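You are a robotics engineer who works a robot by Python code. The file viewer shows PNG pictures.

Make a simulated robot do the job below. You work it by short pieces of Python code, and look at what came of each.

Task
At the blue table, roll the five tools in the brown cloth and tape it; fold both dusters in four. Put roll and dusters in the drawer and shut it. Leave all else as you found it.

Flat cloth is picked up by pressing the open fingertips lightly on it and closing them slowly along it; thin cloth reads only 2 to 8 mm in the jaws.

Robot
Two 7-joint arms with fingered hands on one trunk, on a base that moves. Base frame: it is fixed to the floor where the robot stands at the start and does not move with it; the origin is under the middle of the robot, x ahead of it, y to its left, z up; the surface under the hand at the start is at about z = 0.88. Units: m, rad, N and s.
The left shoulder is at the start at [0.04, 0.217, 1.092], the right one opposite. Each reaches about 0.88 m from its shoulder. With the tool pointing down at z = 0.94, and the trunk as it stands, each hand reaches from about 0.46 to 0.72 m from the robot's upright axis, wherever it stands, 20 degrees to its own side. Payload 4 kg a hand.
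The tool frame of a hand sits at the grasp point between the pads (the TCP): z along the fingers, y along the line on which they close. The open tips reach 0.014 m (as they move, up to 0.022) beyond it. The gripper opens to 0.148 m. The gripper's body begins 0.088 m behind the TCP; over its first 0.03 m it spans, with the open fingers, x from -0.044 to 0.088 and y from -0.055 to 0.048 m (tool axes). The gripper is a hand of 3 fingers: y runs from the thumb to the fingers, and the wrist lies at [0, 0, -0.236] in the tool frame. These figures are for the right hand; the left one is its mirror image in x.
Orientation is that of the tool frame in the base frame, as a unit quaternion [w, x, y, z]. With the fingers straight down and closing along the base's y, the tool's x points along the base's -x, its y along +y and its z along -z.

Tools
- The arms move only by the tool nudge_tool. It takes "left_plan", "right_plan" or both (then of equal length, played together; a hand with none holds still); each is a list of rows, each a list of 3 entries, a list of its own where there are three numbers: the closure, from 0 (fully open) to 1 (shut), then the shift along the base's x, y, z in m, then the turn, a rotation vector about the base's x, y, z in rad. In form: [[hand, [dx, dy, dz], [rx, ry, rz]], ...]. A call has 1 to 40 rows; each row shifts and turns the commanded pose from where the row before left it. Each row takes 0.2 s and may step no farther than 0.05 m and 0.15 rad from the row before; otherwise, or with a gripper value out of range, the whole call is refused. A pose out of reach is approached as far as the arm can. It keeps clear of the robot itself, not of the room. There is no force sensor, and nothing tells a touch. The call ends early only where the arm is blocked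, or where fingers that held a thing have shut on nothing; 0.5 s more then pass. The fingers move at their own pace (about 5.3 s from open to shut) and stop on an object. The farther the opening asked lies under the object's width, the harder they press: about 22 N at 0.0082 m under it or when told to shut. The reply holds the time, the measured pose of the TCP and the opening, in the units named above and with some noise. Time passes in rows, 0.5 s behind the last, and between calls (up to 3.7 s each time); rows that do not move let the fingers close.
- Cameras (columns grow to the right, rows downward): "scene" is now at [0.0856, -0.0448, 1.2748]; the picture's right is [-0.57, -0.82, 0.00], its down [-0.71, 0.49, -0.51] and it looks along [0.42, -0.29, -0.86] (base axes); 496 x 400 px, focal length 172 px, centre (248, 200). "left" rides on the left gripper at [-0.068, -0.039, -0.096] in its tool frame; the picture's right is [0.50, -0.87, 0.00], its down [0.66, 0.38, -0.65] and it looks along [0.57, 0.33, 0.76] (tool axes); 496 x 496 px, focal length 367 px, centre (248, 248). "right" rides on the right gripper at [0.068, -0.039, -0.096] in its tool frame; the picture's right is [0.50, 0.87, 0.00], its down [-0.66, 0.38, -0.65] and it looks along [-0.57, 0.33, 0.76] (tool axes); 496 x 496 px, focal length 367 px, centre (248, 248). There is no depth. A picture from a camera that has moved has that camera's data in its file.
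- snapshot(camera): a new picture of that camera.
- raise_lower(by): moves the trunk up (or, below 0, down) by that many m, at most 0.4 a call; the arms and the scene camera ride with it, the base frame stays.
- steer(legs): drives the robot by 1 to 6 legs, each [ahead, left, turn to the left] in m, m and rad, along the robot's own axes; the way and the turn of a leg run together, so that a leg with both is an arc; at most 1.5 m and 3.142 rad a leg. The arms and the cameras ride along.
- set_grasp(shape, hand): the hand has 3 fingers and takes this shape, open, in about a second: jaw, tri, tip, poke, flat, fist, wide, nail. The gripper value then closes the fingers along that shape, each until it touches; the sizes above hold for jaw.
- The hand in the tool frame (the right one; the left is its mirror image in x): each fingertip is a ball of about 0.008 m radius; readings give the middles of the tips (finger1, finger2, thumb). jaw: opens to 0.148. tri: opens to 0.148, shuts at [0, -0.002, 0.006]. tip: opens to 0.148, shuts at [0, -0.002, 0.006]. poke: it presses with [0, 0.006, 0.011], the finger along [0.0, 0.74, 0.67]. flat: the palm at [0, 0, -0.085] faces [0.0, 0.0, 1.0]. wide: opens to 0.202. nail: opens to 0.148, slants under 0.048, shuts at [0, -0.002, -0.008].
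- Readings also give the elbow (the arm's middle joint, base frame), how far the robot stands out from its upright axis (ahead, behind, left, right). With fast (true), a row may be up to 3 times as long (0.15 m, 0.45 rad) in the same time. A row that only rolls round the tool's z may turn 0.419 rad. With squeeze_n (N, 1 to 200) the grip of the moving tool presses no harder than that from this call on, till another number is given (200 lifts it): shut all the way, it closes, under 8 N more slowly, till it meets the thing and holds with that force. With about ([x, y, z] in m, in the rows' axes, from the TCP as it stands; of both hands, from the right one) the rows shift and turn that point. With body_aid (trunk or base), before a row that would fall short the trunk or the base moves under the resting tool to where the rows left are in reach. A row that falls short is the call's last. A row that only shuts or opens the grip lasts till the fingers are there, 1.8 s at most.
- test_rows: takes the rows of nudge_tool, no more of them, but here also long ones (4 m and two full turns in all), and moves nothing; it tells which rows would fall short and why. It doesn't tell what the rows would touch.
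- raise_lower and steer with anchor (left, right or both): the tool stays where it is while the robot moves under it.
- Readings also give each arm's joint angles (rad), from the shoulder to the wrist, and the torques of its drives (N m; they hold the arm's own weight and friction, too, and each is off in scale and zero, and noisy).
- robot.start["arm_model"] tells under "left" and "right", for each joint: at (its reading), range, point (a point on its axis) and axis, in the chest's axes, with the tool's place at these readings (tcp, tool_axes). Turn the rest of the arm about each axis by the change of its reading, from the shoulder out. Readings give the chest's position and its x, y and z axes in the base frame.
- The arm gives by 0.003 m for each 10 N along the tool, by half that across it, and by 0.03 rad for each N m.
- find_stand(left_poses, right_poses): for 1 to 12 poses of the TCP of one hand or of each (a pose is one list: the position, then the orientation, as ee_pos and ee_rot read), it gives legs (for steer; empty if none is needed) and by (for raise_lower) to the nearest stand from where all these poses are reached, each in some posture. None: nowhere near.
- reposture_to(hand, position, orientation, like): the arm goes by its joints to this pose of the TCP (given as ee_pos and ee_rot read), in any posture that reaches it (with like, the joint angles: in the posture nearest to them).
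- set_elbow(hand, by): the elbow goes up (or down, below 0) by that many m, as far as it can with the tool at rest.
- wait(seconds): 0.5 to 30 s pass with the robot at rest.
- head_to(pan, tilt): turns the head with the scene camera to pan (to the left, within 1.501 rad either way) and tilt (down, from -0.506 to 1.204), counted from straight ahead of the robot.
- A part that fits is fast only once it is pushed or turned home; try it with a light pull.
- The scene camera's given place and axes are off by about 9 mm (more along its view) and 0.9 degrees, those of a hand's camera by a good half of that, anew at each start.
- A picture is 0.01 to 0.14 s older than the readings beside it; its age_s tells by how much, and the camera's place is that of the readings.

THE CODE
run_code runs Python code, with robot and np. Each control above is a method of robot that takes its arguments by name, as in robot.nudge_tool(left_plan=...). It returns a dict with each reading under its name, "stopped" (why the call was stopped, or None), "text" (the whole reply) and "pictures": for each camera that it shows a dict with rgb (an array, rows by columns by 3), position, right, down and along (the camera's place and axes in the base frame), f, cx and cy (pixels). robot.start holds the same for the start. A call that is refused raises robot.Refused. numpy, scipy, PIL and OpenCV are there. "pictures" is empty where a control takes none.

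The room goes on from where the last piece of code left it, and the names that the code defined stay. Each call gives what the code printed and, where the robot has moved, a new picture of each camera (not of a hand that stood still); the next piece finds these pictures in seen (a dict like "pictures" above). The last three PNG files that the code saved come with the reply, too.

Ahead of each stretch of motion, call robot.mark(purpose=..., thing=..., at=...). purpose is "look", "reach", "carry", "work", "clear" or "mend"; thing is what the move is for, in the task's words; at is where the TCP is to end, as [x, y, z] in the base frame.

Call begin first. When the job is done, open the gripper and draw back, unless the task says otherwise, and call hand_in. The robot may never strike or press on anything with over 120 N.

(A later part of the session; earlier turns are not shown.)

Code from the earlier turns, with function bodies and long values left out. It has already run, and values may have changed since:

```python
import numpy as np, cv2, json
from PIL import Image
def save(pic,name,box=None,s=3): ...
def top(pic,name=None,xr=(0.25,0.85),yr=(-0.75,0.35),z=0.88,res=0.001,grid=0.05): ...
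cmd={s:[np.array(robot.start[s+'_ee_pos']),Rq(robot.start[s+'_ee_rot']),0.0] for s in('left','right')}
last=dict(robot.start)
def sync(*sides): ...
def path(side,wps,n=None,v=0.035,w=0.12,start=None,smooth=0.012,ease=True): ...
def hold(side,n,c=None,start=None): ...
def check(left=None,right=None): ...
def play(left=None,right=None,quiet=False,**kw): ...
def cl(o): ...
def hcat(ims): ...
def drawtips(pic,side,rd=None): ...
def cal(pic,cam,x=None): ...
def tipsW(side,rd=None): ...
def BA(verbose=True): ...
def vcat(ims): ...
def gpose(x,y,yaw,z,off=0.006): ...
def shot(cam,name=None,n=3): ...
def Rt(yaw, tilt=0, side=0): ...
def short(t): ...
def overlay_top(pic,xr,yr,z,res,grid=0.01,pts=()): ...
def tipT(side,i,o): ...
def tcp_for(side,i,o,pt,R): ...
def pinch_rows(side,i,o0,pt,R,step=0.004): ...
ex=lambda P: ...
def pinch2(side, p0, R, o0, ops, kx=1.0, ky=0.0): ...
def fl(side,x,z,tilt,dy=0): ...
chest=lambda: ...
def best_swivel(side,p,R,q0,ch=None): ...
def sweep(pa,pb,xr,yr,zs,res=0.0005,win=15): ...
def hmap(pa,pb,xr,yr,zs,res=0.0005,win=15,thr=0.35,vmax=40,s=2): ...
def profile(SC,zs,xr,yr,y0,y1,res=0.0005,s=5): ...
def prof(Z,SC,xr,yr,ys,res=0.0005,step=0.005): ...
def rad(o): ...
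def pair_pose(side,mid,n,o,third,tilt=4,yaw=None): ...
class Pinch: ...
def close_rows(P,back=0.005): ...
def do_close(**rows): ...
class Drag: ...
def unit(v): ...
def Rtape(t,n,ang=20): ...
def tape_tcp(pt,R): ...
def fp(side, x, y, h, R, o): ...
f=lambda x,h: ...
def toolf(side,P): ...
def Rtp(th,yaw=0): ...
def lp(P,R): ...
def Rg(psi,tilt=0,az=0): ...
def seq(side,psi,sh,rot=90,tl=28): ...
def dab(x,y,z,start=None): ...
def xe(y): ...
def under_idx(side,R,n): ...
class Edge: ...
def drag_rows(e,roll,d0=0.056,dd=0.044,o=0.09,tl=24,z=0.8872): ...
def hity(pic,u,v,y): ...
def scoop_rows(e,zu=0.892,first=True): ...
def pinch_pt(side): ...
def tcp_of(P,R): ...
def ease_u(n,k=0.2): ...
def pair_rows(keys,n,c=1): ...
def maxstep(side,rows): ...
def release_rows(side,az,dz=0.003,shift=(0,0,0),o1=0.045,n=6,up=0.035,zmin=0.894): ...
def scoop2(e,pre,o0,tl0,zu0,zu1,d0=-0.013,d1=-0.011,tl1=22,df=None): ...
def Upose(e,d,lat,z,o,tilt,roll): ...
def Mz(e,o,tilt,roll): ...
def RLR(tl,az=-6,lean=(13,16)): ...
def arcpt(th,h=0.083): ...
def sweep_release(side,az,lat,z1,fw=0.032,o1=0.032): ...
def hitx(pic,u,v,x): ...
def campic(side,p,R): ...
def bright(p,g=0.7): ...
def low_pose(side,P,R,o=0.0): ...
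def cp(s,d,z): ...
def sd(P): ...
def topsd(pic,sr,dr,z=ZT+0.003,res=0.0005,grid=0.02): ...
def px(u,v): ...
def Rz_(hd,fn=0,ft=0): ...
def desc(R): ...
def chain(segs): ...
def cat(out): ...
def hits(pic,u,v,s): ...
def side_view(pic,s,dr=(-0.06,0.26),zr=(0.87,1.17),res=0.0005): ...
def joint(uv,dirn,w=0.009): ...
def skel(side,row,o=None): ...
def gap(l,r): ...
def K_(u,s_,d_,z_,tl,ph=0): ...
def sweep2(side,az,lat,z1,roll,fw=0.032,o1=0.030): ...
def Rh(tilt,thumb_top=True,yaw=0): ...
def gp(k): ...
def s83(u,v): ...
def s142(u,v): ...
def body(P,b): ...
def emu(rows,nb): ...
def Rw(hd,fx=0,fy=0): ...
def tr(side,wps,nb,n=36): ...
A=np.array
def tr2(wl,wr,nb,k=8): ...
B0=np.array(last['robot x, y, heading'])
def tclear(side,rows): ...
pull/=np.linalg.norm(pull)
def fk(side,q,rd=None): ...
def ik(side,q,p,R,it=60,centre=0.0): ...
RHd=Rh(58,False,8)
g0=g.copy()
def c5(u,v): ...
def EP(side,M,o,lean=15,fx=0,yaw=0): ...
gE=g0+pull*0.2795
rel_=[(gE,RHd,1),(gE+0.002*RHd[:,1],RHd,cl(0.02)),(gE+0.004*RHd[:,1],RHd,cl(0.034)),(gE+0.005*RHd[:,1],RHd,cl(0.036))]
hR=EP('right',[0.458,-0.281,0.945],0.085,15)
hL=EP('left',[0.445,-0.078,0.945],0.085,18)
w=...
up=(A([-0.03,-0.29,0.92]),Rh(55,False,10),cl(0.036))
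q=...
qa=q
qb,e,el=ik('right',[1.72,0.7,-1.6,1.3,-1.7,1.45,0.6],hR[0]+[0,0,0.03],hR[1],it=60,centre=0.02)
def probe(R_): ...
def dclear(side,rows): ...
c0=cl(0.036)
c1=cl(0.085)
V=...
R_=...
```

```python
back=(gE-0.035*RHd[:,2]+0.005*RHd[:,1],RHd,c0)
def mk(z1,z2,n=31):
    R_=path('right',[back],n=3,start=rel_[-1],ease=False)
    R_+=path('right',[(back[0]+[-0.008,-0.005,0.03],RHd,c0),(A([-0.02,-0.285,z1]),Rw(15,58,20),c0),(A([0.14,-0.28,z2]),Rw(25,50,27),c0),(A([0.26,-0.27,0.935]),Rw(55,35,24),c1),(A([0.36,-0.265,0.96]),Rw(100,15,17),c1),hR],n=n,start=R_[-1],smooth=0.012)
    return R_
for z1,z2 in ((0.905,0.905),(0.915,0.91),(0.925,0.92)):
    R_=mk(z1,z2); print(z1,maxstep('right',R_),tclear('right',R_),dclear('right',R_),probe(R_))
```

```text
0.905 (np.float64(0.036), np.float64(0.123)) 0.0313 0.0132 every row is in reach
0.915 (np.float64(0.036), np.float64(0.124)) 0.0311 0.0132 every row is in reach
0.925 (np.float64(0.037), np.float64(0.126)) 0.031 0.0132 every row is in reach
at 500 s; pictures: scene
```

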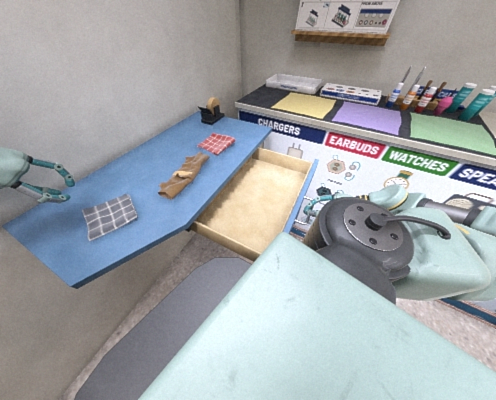

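```python
R_=rel_+mk(0.915,0.91,n=33)
L=hold('left',16)+path('left',[(A([0.52,0.0,0.985]),Rw(210,3,-19),c1),hL],n=24,smooth=0.03)
print(len(R_),len(L),min(gap(a,b) for a,b in zip(L,R_))); txt=check(L,R_); print(txt)
if txt.startswith('every'):
    robot.mark(purpose='reach',thing='roll',at=hR[0].tolist())
    play(L,R_); print(last['right_elbow'],last['left_elbow'])
    pl=shot('left','L149'); pr=shot('right','R149'); ps=shot('scene','S149')
    save(hcat([bright(pl),bright(pr)]),'b.png',s=2)
    Image.fromarray(np.vstack([bright(top(q_,None,xr=(0.38,0.54),yr=(-0.34,-0.02),z=0.888,res=0.0004,grid=0.02)) for q_ in (pl,pr,ps)])).save('c.png')
```

```text
40 40 0.0262
every row is in reach
left fingertips at the last pose, as now bent (base frame): [[0.423, -0.088, 0.95], [0.444, -0.121, 0.959], [0.464, -0.089, 0.949]]
right fingertips at the last pose, as now bent (base frame): [[0.449, -0.256, 0.951], [0.458, -0.25, 0.953], [0.461, -0.259, 0.952]]
t=510.3 stopped: None | base [-0.0216, 0.2417, -0.272] chest [-0.0162, 0.2377, 1.0911]
  left [ 0.444  -0.0971  0.9577] err mm [-1.   3.1 -0.8] rot [ 0.2 -0.2  0.2] open 0.0842 q [ 1.68 -0.2  -1.4   1.01 -2.07  1.73  1.48]
     tips [[0.4003, -0.074, 0.9443], [0.4432, -0.147, 0.9673], [0.4868, -0.0748, 0.9444]] tau [23.73, 1.13, 3.96, -0.81, 0.03, -0.17, 0.0]
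  right [ 0.4573 -0.258   0.9565] err mm [-0.7  0.2 -0.8] rot [-0.2  0.1  0. ] open 0.0846 q [-1.08  2.55  0.67  0.92 -1.15  1.74 -0.25]
     tips [[0.4138, -0.2814, 0.9445], [0.4576, -0.2082, 0.9637], [0.5008, -0.2806, 0.9437]] tau [19.77, 3.92, 4.92, -5.06, 0.4, 0.15, -0.02]
[0.186, -0.237, 1.22] [0.385, 0.249, 1.136]
at 510 s; pictures: scene, right, left, b.png, c.png
```

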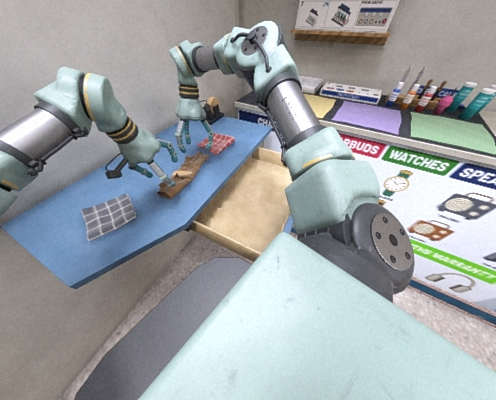

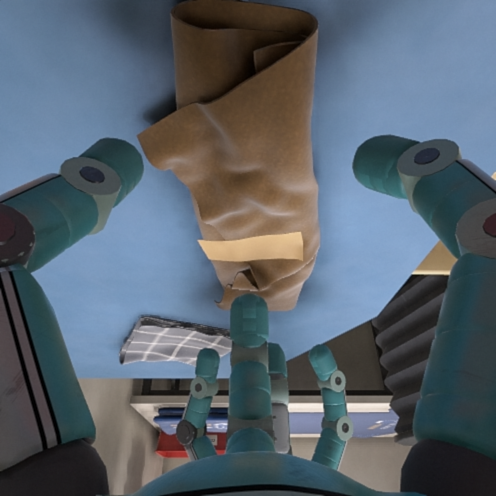

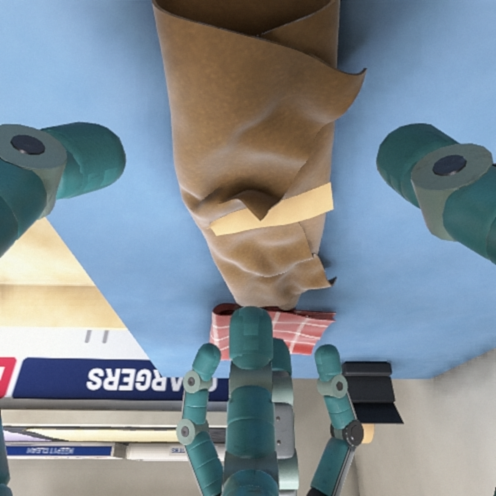

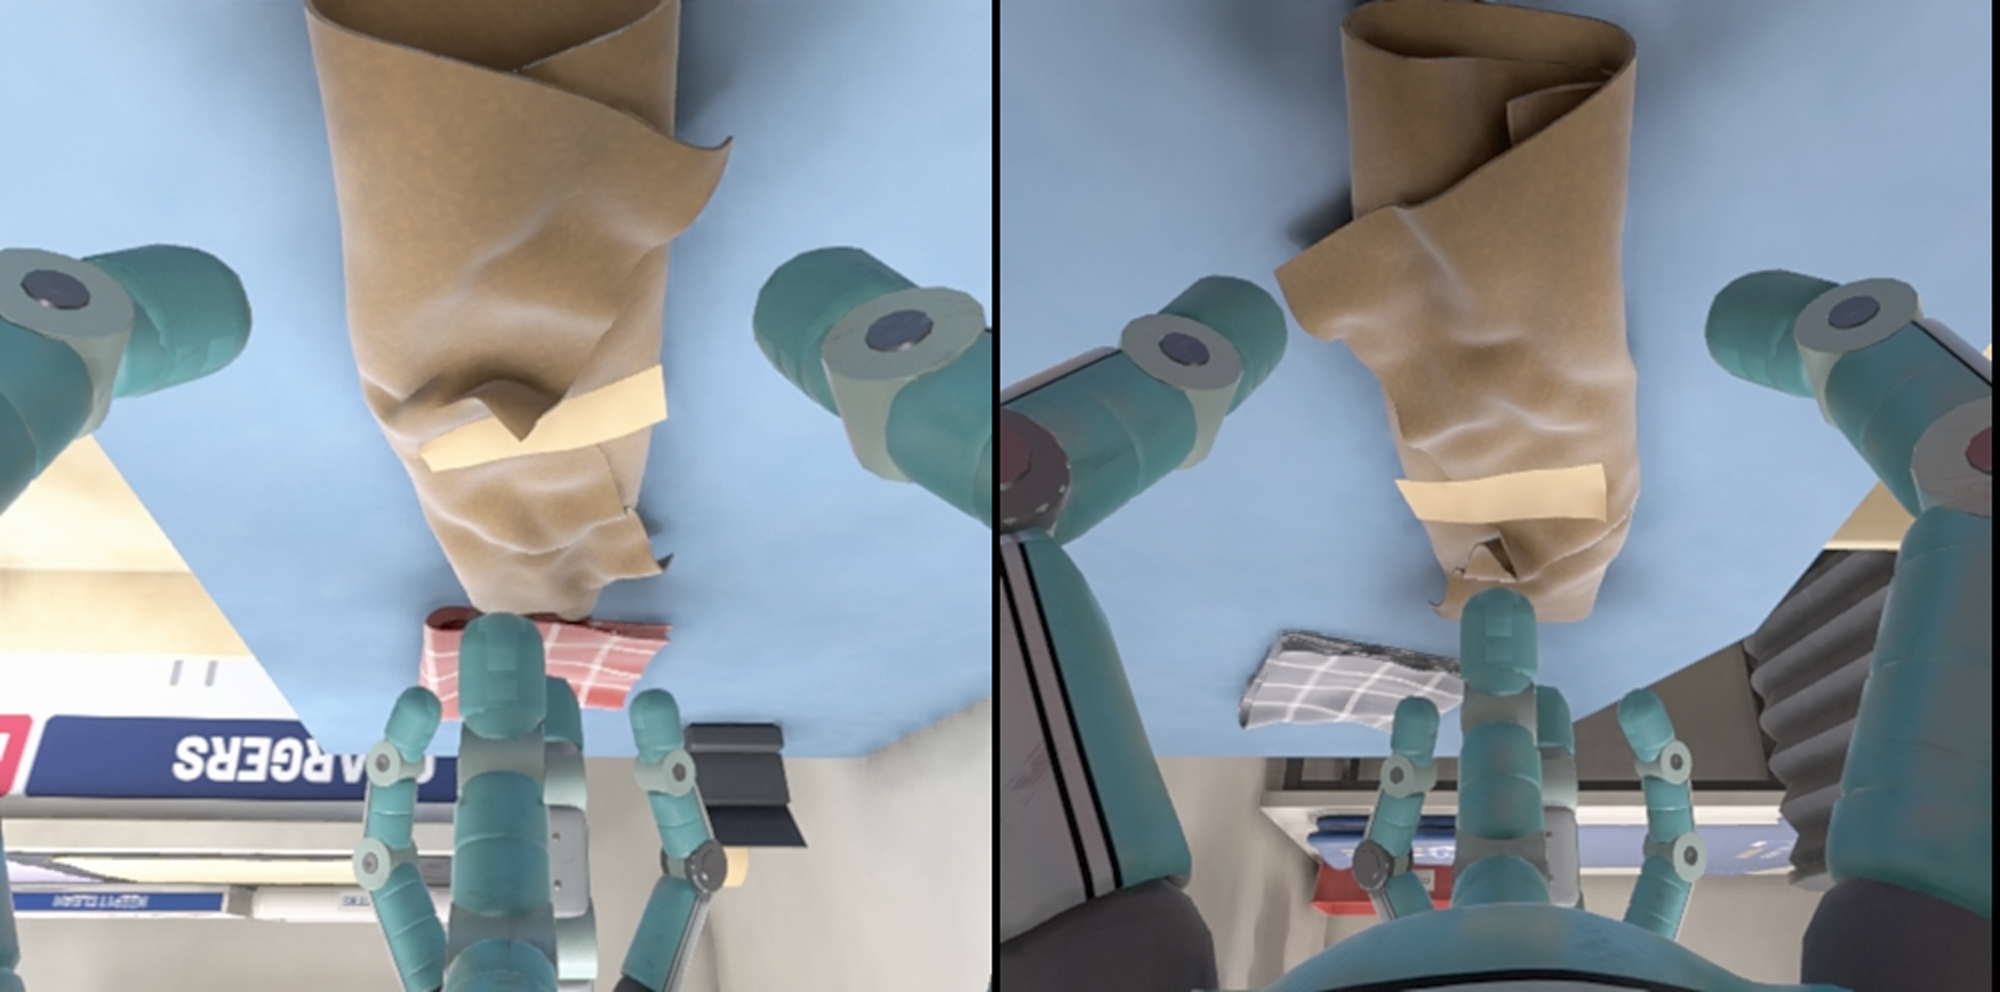

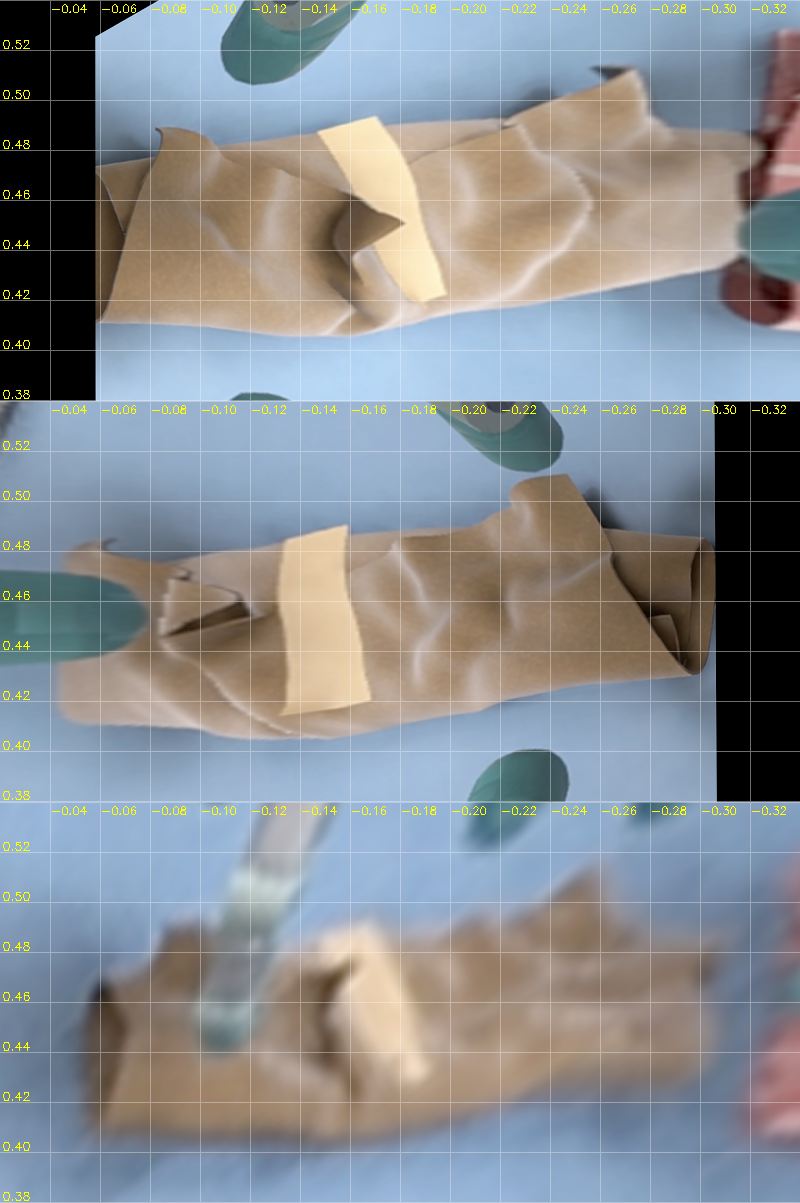

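```python
def tr3(wl,wr,k=8):
    L=[];R_=[]; sl=cmd['left'];sr=cmd['right']
    for a,b in zip(wl,wr):
        L+=path('left',[a],n=k,smooth=0,ease=False,start=sl); R_+=path('right',[b],n=k,smooth=0,ease=False,start=sr); sl=a;sr=b
    return ' || '.join(l[:330] for l in check(L,R_).split('\n') if 'fingertips' not in l)
for lr in (15,22):
  for dy in (-0.025,-0.045):
    print(lr,dy,tr3([EP('left',[0.443,-0.08,0.8895],0.08,18),EP('left',[0.443,-0.08,0.8895],0.0,18),EP('left',[0.44,-0.08,0.935],0,18),EP('left',[0.24,-0.08+dy,0.93],0,15),EP('left',[0.24,-0.08+dy,0.787],0,12)],
          [EP('right',[0.457,-0.28,0.8895],0.07,lr),EP('right',[0.457,-0.28,0.8895],0.0,lr),EP('right',[0.45,-0.275,0.935],0,lr),EP('right',[0.24,-0.275+dy,0.93],0,15),EP('right',[0.24,-0.275+dy,0.787],0,12)]))
print('red',tr('right',[(A([0.41,-0.4,0.95]),Rw(120,10,0),.5),(A([0.41,-0.4,0.895]),Rw(115,10,0),.5),(A([0.27,-0.43,1.0]),Rw(120,5,0),.5),(A([0.17,-0.43,0.79]),Rw(120,10,0),.5)],B0))
```

```text
15 -0.025 right hand would fall short: row 15 (row 15: joint 1, 2 at its end (1 is at the shoulder); short by 0.004 m and 0.0 rad; another posture of the arm reaches the last pose; with body_aid the robot looks for a place from which the rows are in reach)
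15 -0.045 right hand would fall short: row 15 (row 15: joint 1, 2 at its end (1 is at the shoulder); short by 0.004 m and 0.0 rad; another posture of the arm reaches the last pose; with body_aid the robot looks for a place from which the rows are in reach)
22 -0.025 right hand would fall short: row 7, 10, 15 (row 7: joint 1, 2 at its end (1 is at the shoulder); short by 0.008 m and 0.017 rad; another posture of the arm reaches the last pose; with body_aid the robot looks for a place from which the rows are in reach)
22 -0.045 right hand would fall short: row 7, 10, 15 (row 7: joint 1, 2 at its end (1 is at the shoulder); short by 0.008 m and 0.017 rad; another posture of the arm reaches the last pose; with body_aid the robot looks for a place from which the rows are in reach)
red every row is in reach
at 510 s; pictures: scene
```

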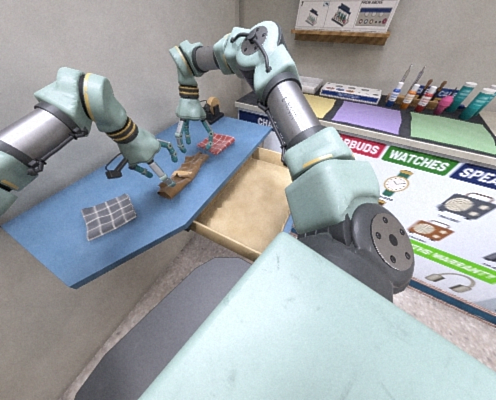

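```python
for lr,fx in ((15,4),(15,8),(10,4),(10,0),(12,6)):
    dy=-0.04
    print(lr,fx,tr3([EP('left',[0.443,-0.08,0.8895],0.08,18),EP('left',[0.443,-0.08,0.8895],0.0,18),EP('left',[0.44,-0.08,0.935],0,18),EP('left',[0.24,-0.08+dy,0.93],0,15),EP('left',[0.24,-0.08+dy,0.787],0,12)],
          [EP('right',[0.462,-0.275,0.887],0.07,lr,0),EP('right',[0.462,-0.275,0.887],0.0,lr,fx),EP('right',[0.45,-0.27,0.935],0,lr,fx),EP('right',[0.24,-0.27+dy,0.93],0,15),EP('right',[0.24,-0.27+dy,0.787],0,12)])[:200])
q=A(last['right_joint angles'])
for r_ in (EP('right',[0.457,-0.28,0.8895],0.07,15,0),EP('right',[0.457,-0.28,0.8895],0,15,0),EP('right',[0.457,-0.28,0.8895],0,12,8)):
    qq,e,el=ik('right',q,r_[0],r_[1],it=60,centre=0.02); print(qq.round(2),round(e,4),el.round(3))
```

```text
15 4 every row is in reach
15 8 every row is in reach
10 4 every row is in reach
10 0 every row is in reach
12 6 every row is in reach
[-1.15  2.56  0.6   0.92 -1.03  1.59 -0.25] 0.0052 [ 0.197 -0.239  1.196]
[-1.15  2.57  0.53  0.83 -0.96  1.62 -0.34] 0.0202 [ 0.199 -0.238  1.195]
[-1.1   2.44  0.65  1.11 -1.09  1.34 -0.08] 0.0 [ 0.162 -0.265  1.2  ]
at 510 s; pictures: scene
```

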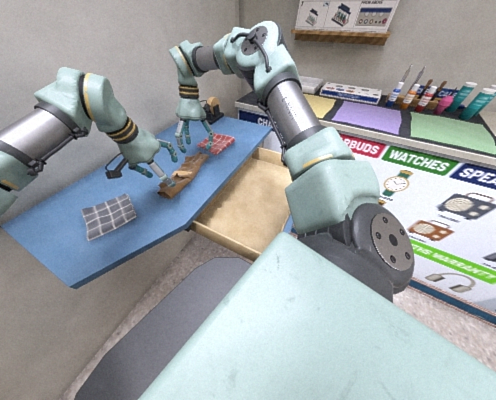

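```python
ML=A([0.4445,-0.082,0.8895]); MR=A([0.458,-0.279,0.8915])
L=path('left',[EP('left',ML+[0,0,0.02],0.086,25),EP('left',ML,0.086,27)],n=9,smooth=0.004)
R_=path('right',[EP('right',MR+[0,0,0.02],0.076,17,4),EP('right',MR,0.076,17,4)],n=9,smooth=0.004)
for k in range(1,10):
    f_=k/9; L.append(EP('left',ML,0.086-0.05*f_,27)); R_.append(EP('right',MR-[0,0,0.001*f_],0.076-0.044*f_,17,4+f_))
for s_,rows in (('left',L),('right',R_)):
    for r_ in (rows[8],rows[-1]): print(s_,[(r_[0]+r_[1]@tipT(s_,i,0.148*(1-r_[2]))).round(3).tolist() for i in range(3)])
print(min(gap(a,b) for a,b in zip(L,R_)),tclear('left',L),tclear('right',R_)); txt=check(L,R_); print(txt)
if txt.startswith('every'):
    robot.mark(purpose='reach',thing='roll',at=R_[-1][0].tolist())
    play(L,R_,squeeze_n=15)
    pl=shot('left','L150'); pr=shot('right','R150'); ps=shot('scene','S150')
    save(hcat([bright(pl),bright(pr)]),'b.png',s=2); save(bright(ps),'a.png',box=(130,120,250,220),s=8)
```

```text
left [[0.4, -0.082, 0.89], [0.444, -0.15, 0.924], [0.489, -0.082, 0.889]]
left [[0.422, -0.082, 0.89], [0.444, -0.117, 0.907], [0.467, -0.082, 0.889]]
right [[0.418, -0.279, 0.889], [0.457, -0.213, 0.912], [0.498, -0.279, 0.894]]
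right [[0.437, -0.279, 0.889], [0.458, -0.245, 0.901], [0.479, -0.279, 0.892]]
0.0283 0.0021 0.0013
every row is in reach
left fingertips at the last pose, as now bent (base frame): [[0.4, -0.068, 0.883], [0.443, -0.136, 0.918], [0.487, -0.069, 0.884]]
right fingertips at the last pose, as now bent (base frame): [[0.414, -0.291, 0.882], [0.456, -0.22, 0.907], [0.501, -0.292, 0.889]]
t=514.5 stopped: None | base [-0.0216, 0.2417, -0.272] chest [-0.0162, 0.238, 1.0918]
  left [ 0.4434 -0.0883  0.9003] err mm [-1.1  2.6 -0.4] rot [0.  0.  0.2] open 0.0245 q [ 1.48 -0.05 -1.34  1.28 -2.19  1.54  1.66]
     tips [[0.433, -0.0835, 0.8963], [0.444, -0.1011, 0.9033], [0.4586, -0.0821, 0.8937]] tau [24.08, -0.75, 4.74, -0.24, 0.08, -0.14, -0.14]
  right [ 0.4564 -0.2688  0.8989] err mm [-1.   0.5 -0.8] rot [0.2 0.1 0.3] open 0.0245 q [-1.15  2.46  0.68  1.   -1.06  1.5  -0.21]
     tips [[0.448, -0.2735, 0.8953], [0.4573, -0.257, 0.9004], [0.4698, -0.2753, 0.8949]] tau [18.58, 4.61, 5.17, -4.87, 0.29, 0.18, -0.01]
at 516 s; pictures: scene, right, left, b.png, a.png
```

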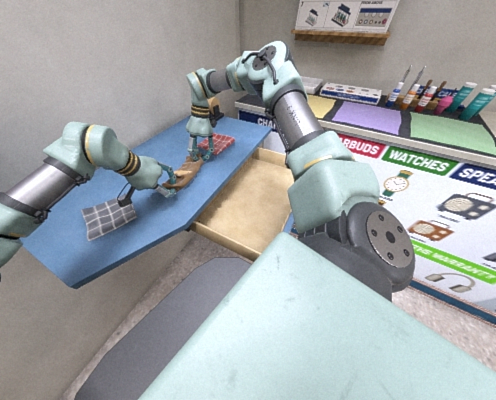

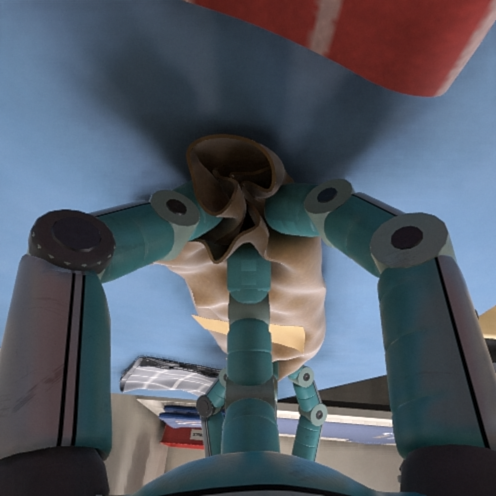

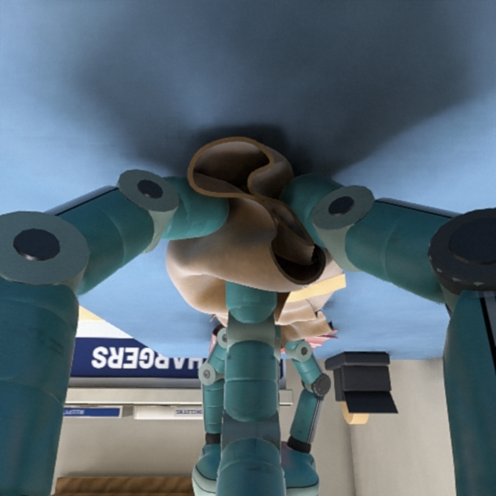

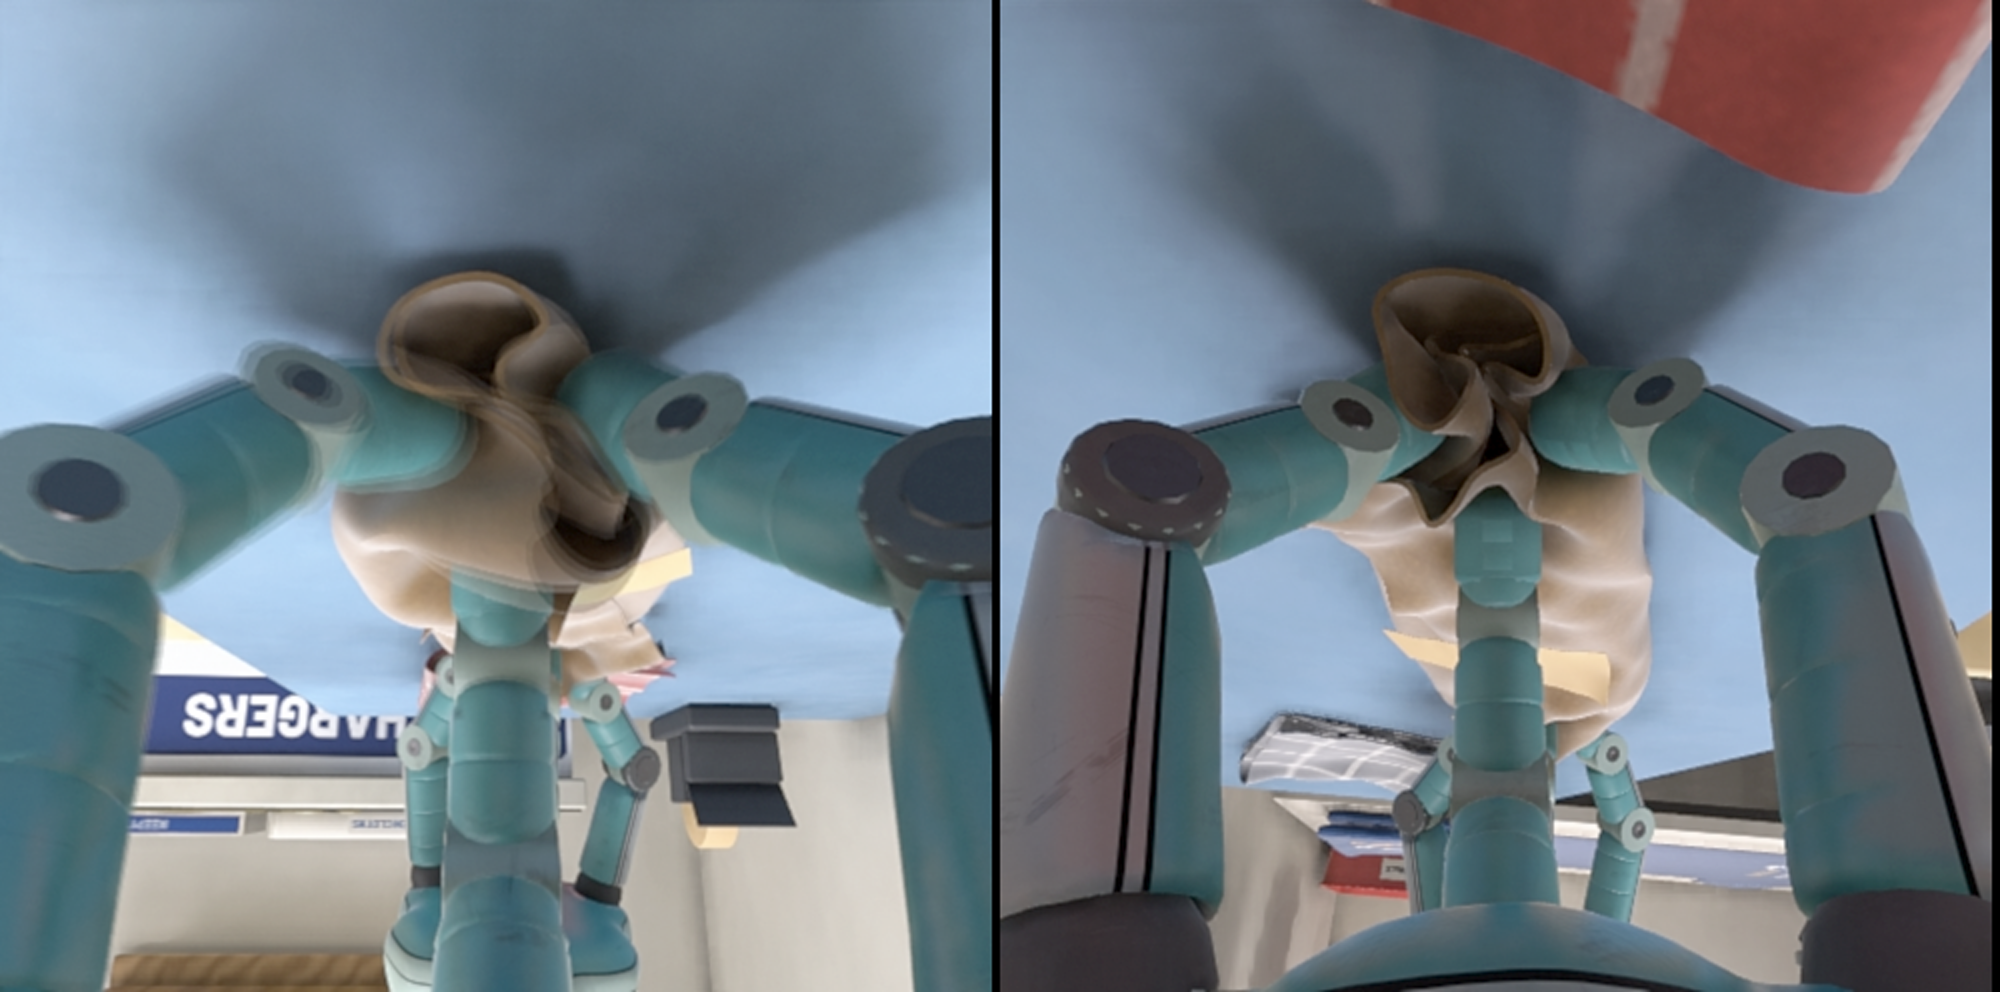

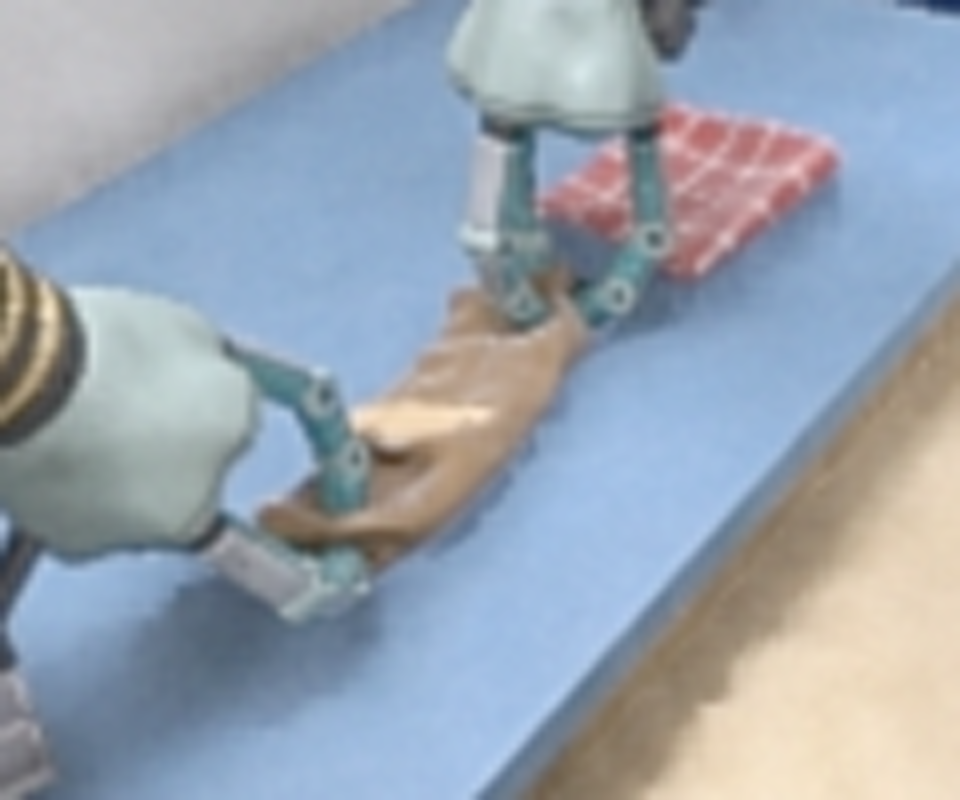

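```python
pL,RL_,_=cmd['left']; pR,RR_,_=cmd['right']
RR2=Rw(150,7,15); RL2=Rw(210,0,-24)
L=[(pL+[0,0.001,-0.001],RL_,1)]*4; R_=[(pR+[0,-0.002,-0.001],RR_,1)]*4
L+=path('left',[(pL+[-0.004,-0.004,0.042],RL2,1)],n=10,start=L[-1]); R_+=path('right',[(pR+[-0.006,0.002,0.043],RR2,1)],n=10,start=R_[-1])
txt=check(L,R_); print(txt)
if txt.startswith('every'):
    robot.mark(purpose='carry',thing='roll',at=R_[-1][0].tolist())
    play(L,R_,squeeze_n=15)
    pl=shot('left','L151'); pr=shot('right','R151'); ps=shot('scene','S151')
    save(hcat([bright(pl),bright(pr)]),'b.png',s=2); save(bright(ps),'a.png',box=(130,110,250,220),s=8)
```

```text
every row is in reach
left fingertips at the last pose, as now bent (base frame): [[0.424, -0.087, 0.934], [0.439, -0.111, 0.945], [0.456, -0.086, 0.934]]
right fingertips at the last pose, as now bent (base frame): [[0.438, -0.273, 0.933], [0.451, -0.25, 0.941], [0.468, -0.275, 0.936]]
t=519.1 stopped: None | base [-0.0216, 0.2417, -0.272] chest [-0.0162, 0.2377, 1.0918]
  left [ 0.4387 -0.0926  0.9425] err mm [-1.8  2.3 -0.2] rot [-0.1 -0.2  0.1] open 0.014 q [ 1.58 -0.1  -1.35  1.22 -2.14  1.63  1.62]
     tips [[0.4317, -0.0902, 0.9388], [0.4399, -0.1021, 0.9435], [0.4481, -0.0893, 0.9363]] tau [24.27, -0.35, 4.2, -0.81, -0.1, -0.16, 0.07]
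  right [ 0.4503 -0.267   0.9417] err mm [-1.1  0.3 -1. ] rot [0.3 0.2 0.3] open 0.0184 q [-1.02  2.44  0.65  1.11 -1.08  1.48 -0.14]
     tips [[0.4426, -0.2711, 0.9384], [0.4511, -0.2576, 0.9419], [0.4606, -0.2715, 0.9383]] tau [18.7, 5.94, 5.69, -5.13, 0.41, 0.09, -0.01]
at 522 s; pictures: scene, right, left, b.png, a.png
```

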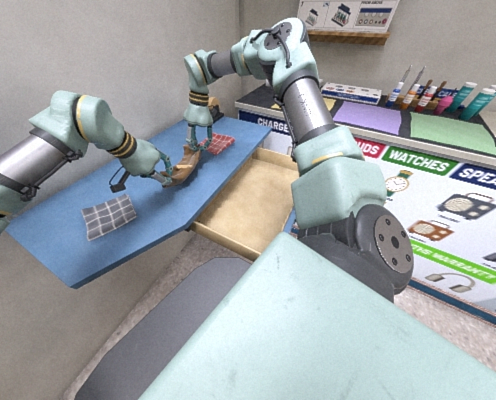

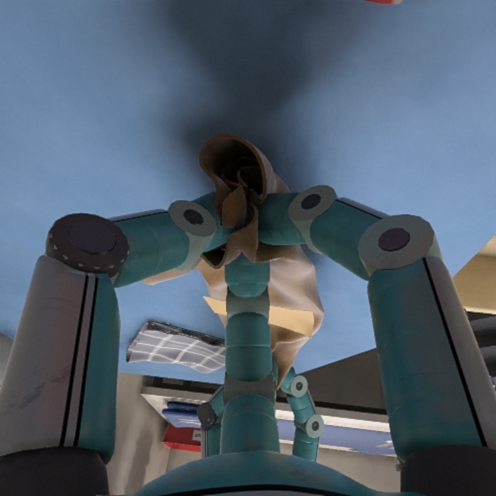

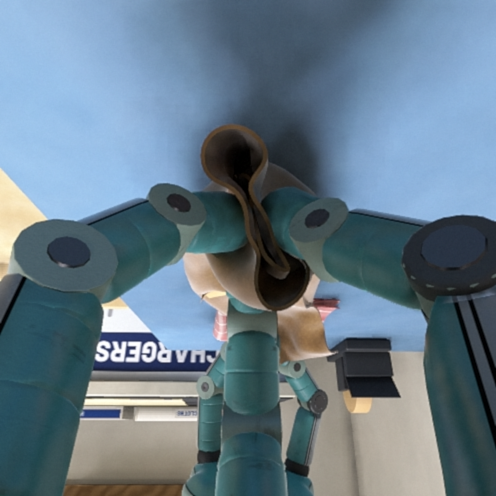

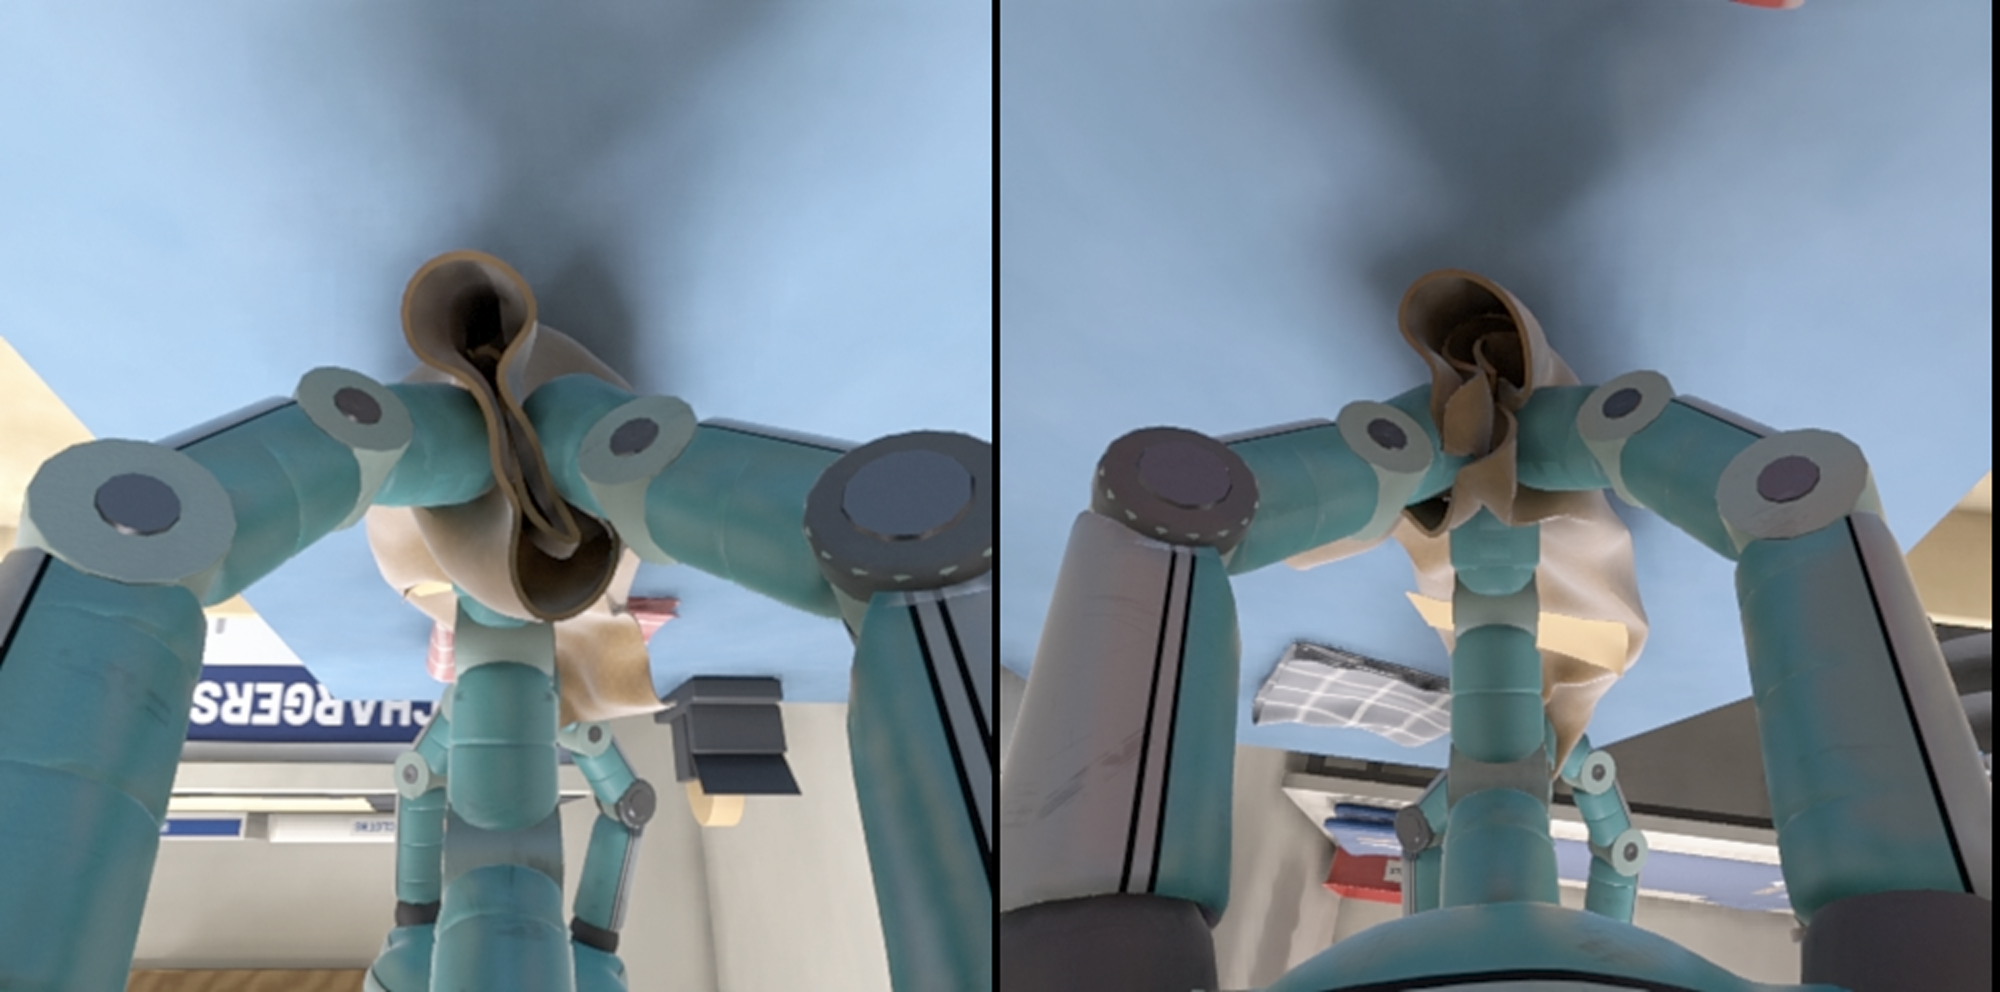

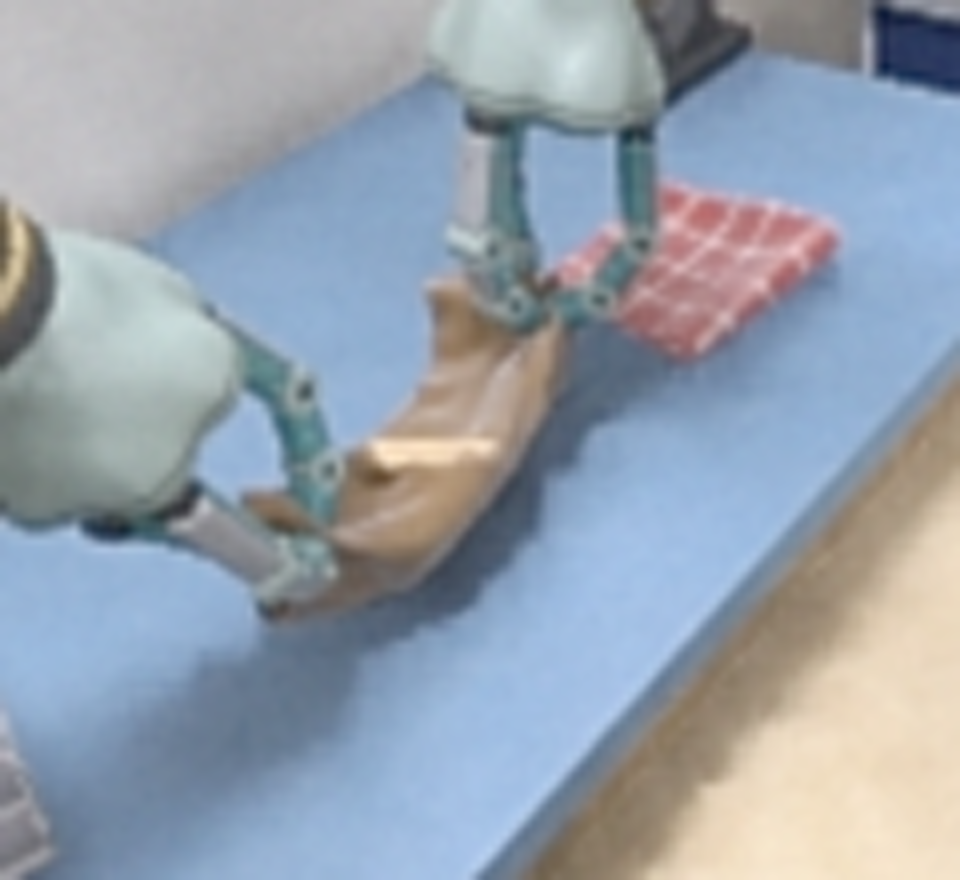

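```python
RL3=Rw(210,2,-13); RR3=Rw(150,4,12)
pL,pR=cmd['left'][0],cmd['right'][0]
eL=A([0.242,-0.128,0.835]); eR=A([0.240,-0.302,0.835])
L=path('left',[(A([0.41,-0.099,0.958]),None,1),(A([0.245,-0.126,0.955]),Rw(210,2,-17),1),(eL,RL3,1)],n=30,smooth=0.02)
R_=path('right',[(A([0.418,-0.273,0.958]),None,1),(A([0.243,-0.300,0.955]),RR3,1),(eR,RR3,1)],n=30,smooth=0.02)
print([round(float(np.linalg.norm(a[0]-b[0])),4) for a,b in zip(L,R_)][::3]); print([a[0].round(3).tolist() for a in L][14:24:2])
fin=[(eL+[0,0,-0.043],RL3,cl(0.05))],[(eR+[0,0,-0.043],RR3,cl(0.05))]
print(tclear('left',L+fin[0]),tclear('right',R_+fin[1]),dclear('left',L+fin[0]),dclear('right',R_+fin[1]),min(gap(a,b) for a,b in zip(L+fin[0],R_+fin[1])))
txt=check(L+fin[0],R_+fin[1]); print(txt)
if txt.startswith('every'):
    robot.mark(purpose='carry',thing='roll',at=eR.tolist())
    play(L,R_); print(last['left_elbow'],last['right_elbow'])
    pl=shot('left','L152'); pr=shot('right','R152'); ps=shot('scene','S152')
    save(hcat([bright(pl),bright(pr)]),'b.png',s=2); save(bright(ps),'a.png',box=(160,110,340,280),s=6)
```

```text
[0.1728, 0.1733, 0.1739, 0.1737, 0.1736, 0.1735, 0.1738, 0.174, 0.174, 0.174]
[[0.285, -0.119, 0.956], [0.262, -0.123, 0.952], [0.248, -0.126, 0.939], [0.244, -0.127, 0.915], [0.243, -0.127, 0.889]]
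0.0107 0.0079 -0.0025 -0.0032 0.0514
every row is in reach
left fingertips at the last pose, as now bent (base frame): [[0.234, -0.122, 0.788], [0.241, -0.135, 0.791], [0.25, -0.121, 0.787]]
right fingertips at the last pose, as now bent (base frame): [[0.232, -0.306, 0.788], [0.24, -0.293, 0.791], [0.249, -0.307, 0.788]]
t=528.8 stopped: None | base [-0.0216, 0.2417, -0.272] chest [-0.0181, 0.2369, 1.0913]
  left [ 0.2403 -0.1251  0.8343] err mm [-1.7  2.9 -0.7] rot [-0.3 -0.2 -0.2] open 0.014 q [ 1.47 -0.4  -1.56  1.42 -2.34  1.7   2.1 ]
     tips [[0.2334, -0.1221, 0.8309], [0.2415, -0.1346, 0.8335], [0.2499, -0.1207, 0.8291]] tau [18.26, -1.22, 4.46, -0.65, -0.02, -0.13, -0.13]
  right [ 0.2384 -0.3005  0.8337] err mm [-1.6  1.5 -1.3] rot [0.  0.1 0. ] open 0.018 q [-0.63  1.91  0.26  1.8  -1.49  1.25  0.14]
     tips [[0.2305, -0.3047, 0.831], [0.2392, -0.2912, 0.8333], [0.2485, -0.3053, 0.8301]] tau [10.39, 11.78, 7.22, -1.78, 0.23, 0.01, 0.04]
[0.341, 0.189, 1.06] [-0.036, -0.334, 1.179]
at 529 s; pictures: scene, right, left, b.png, a.png
```

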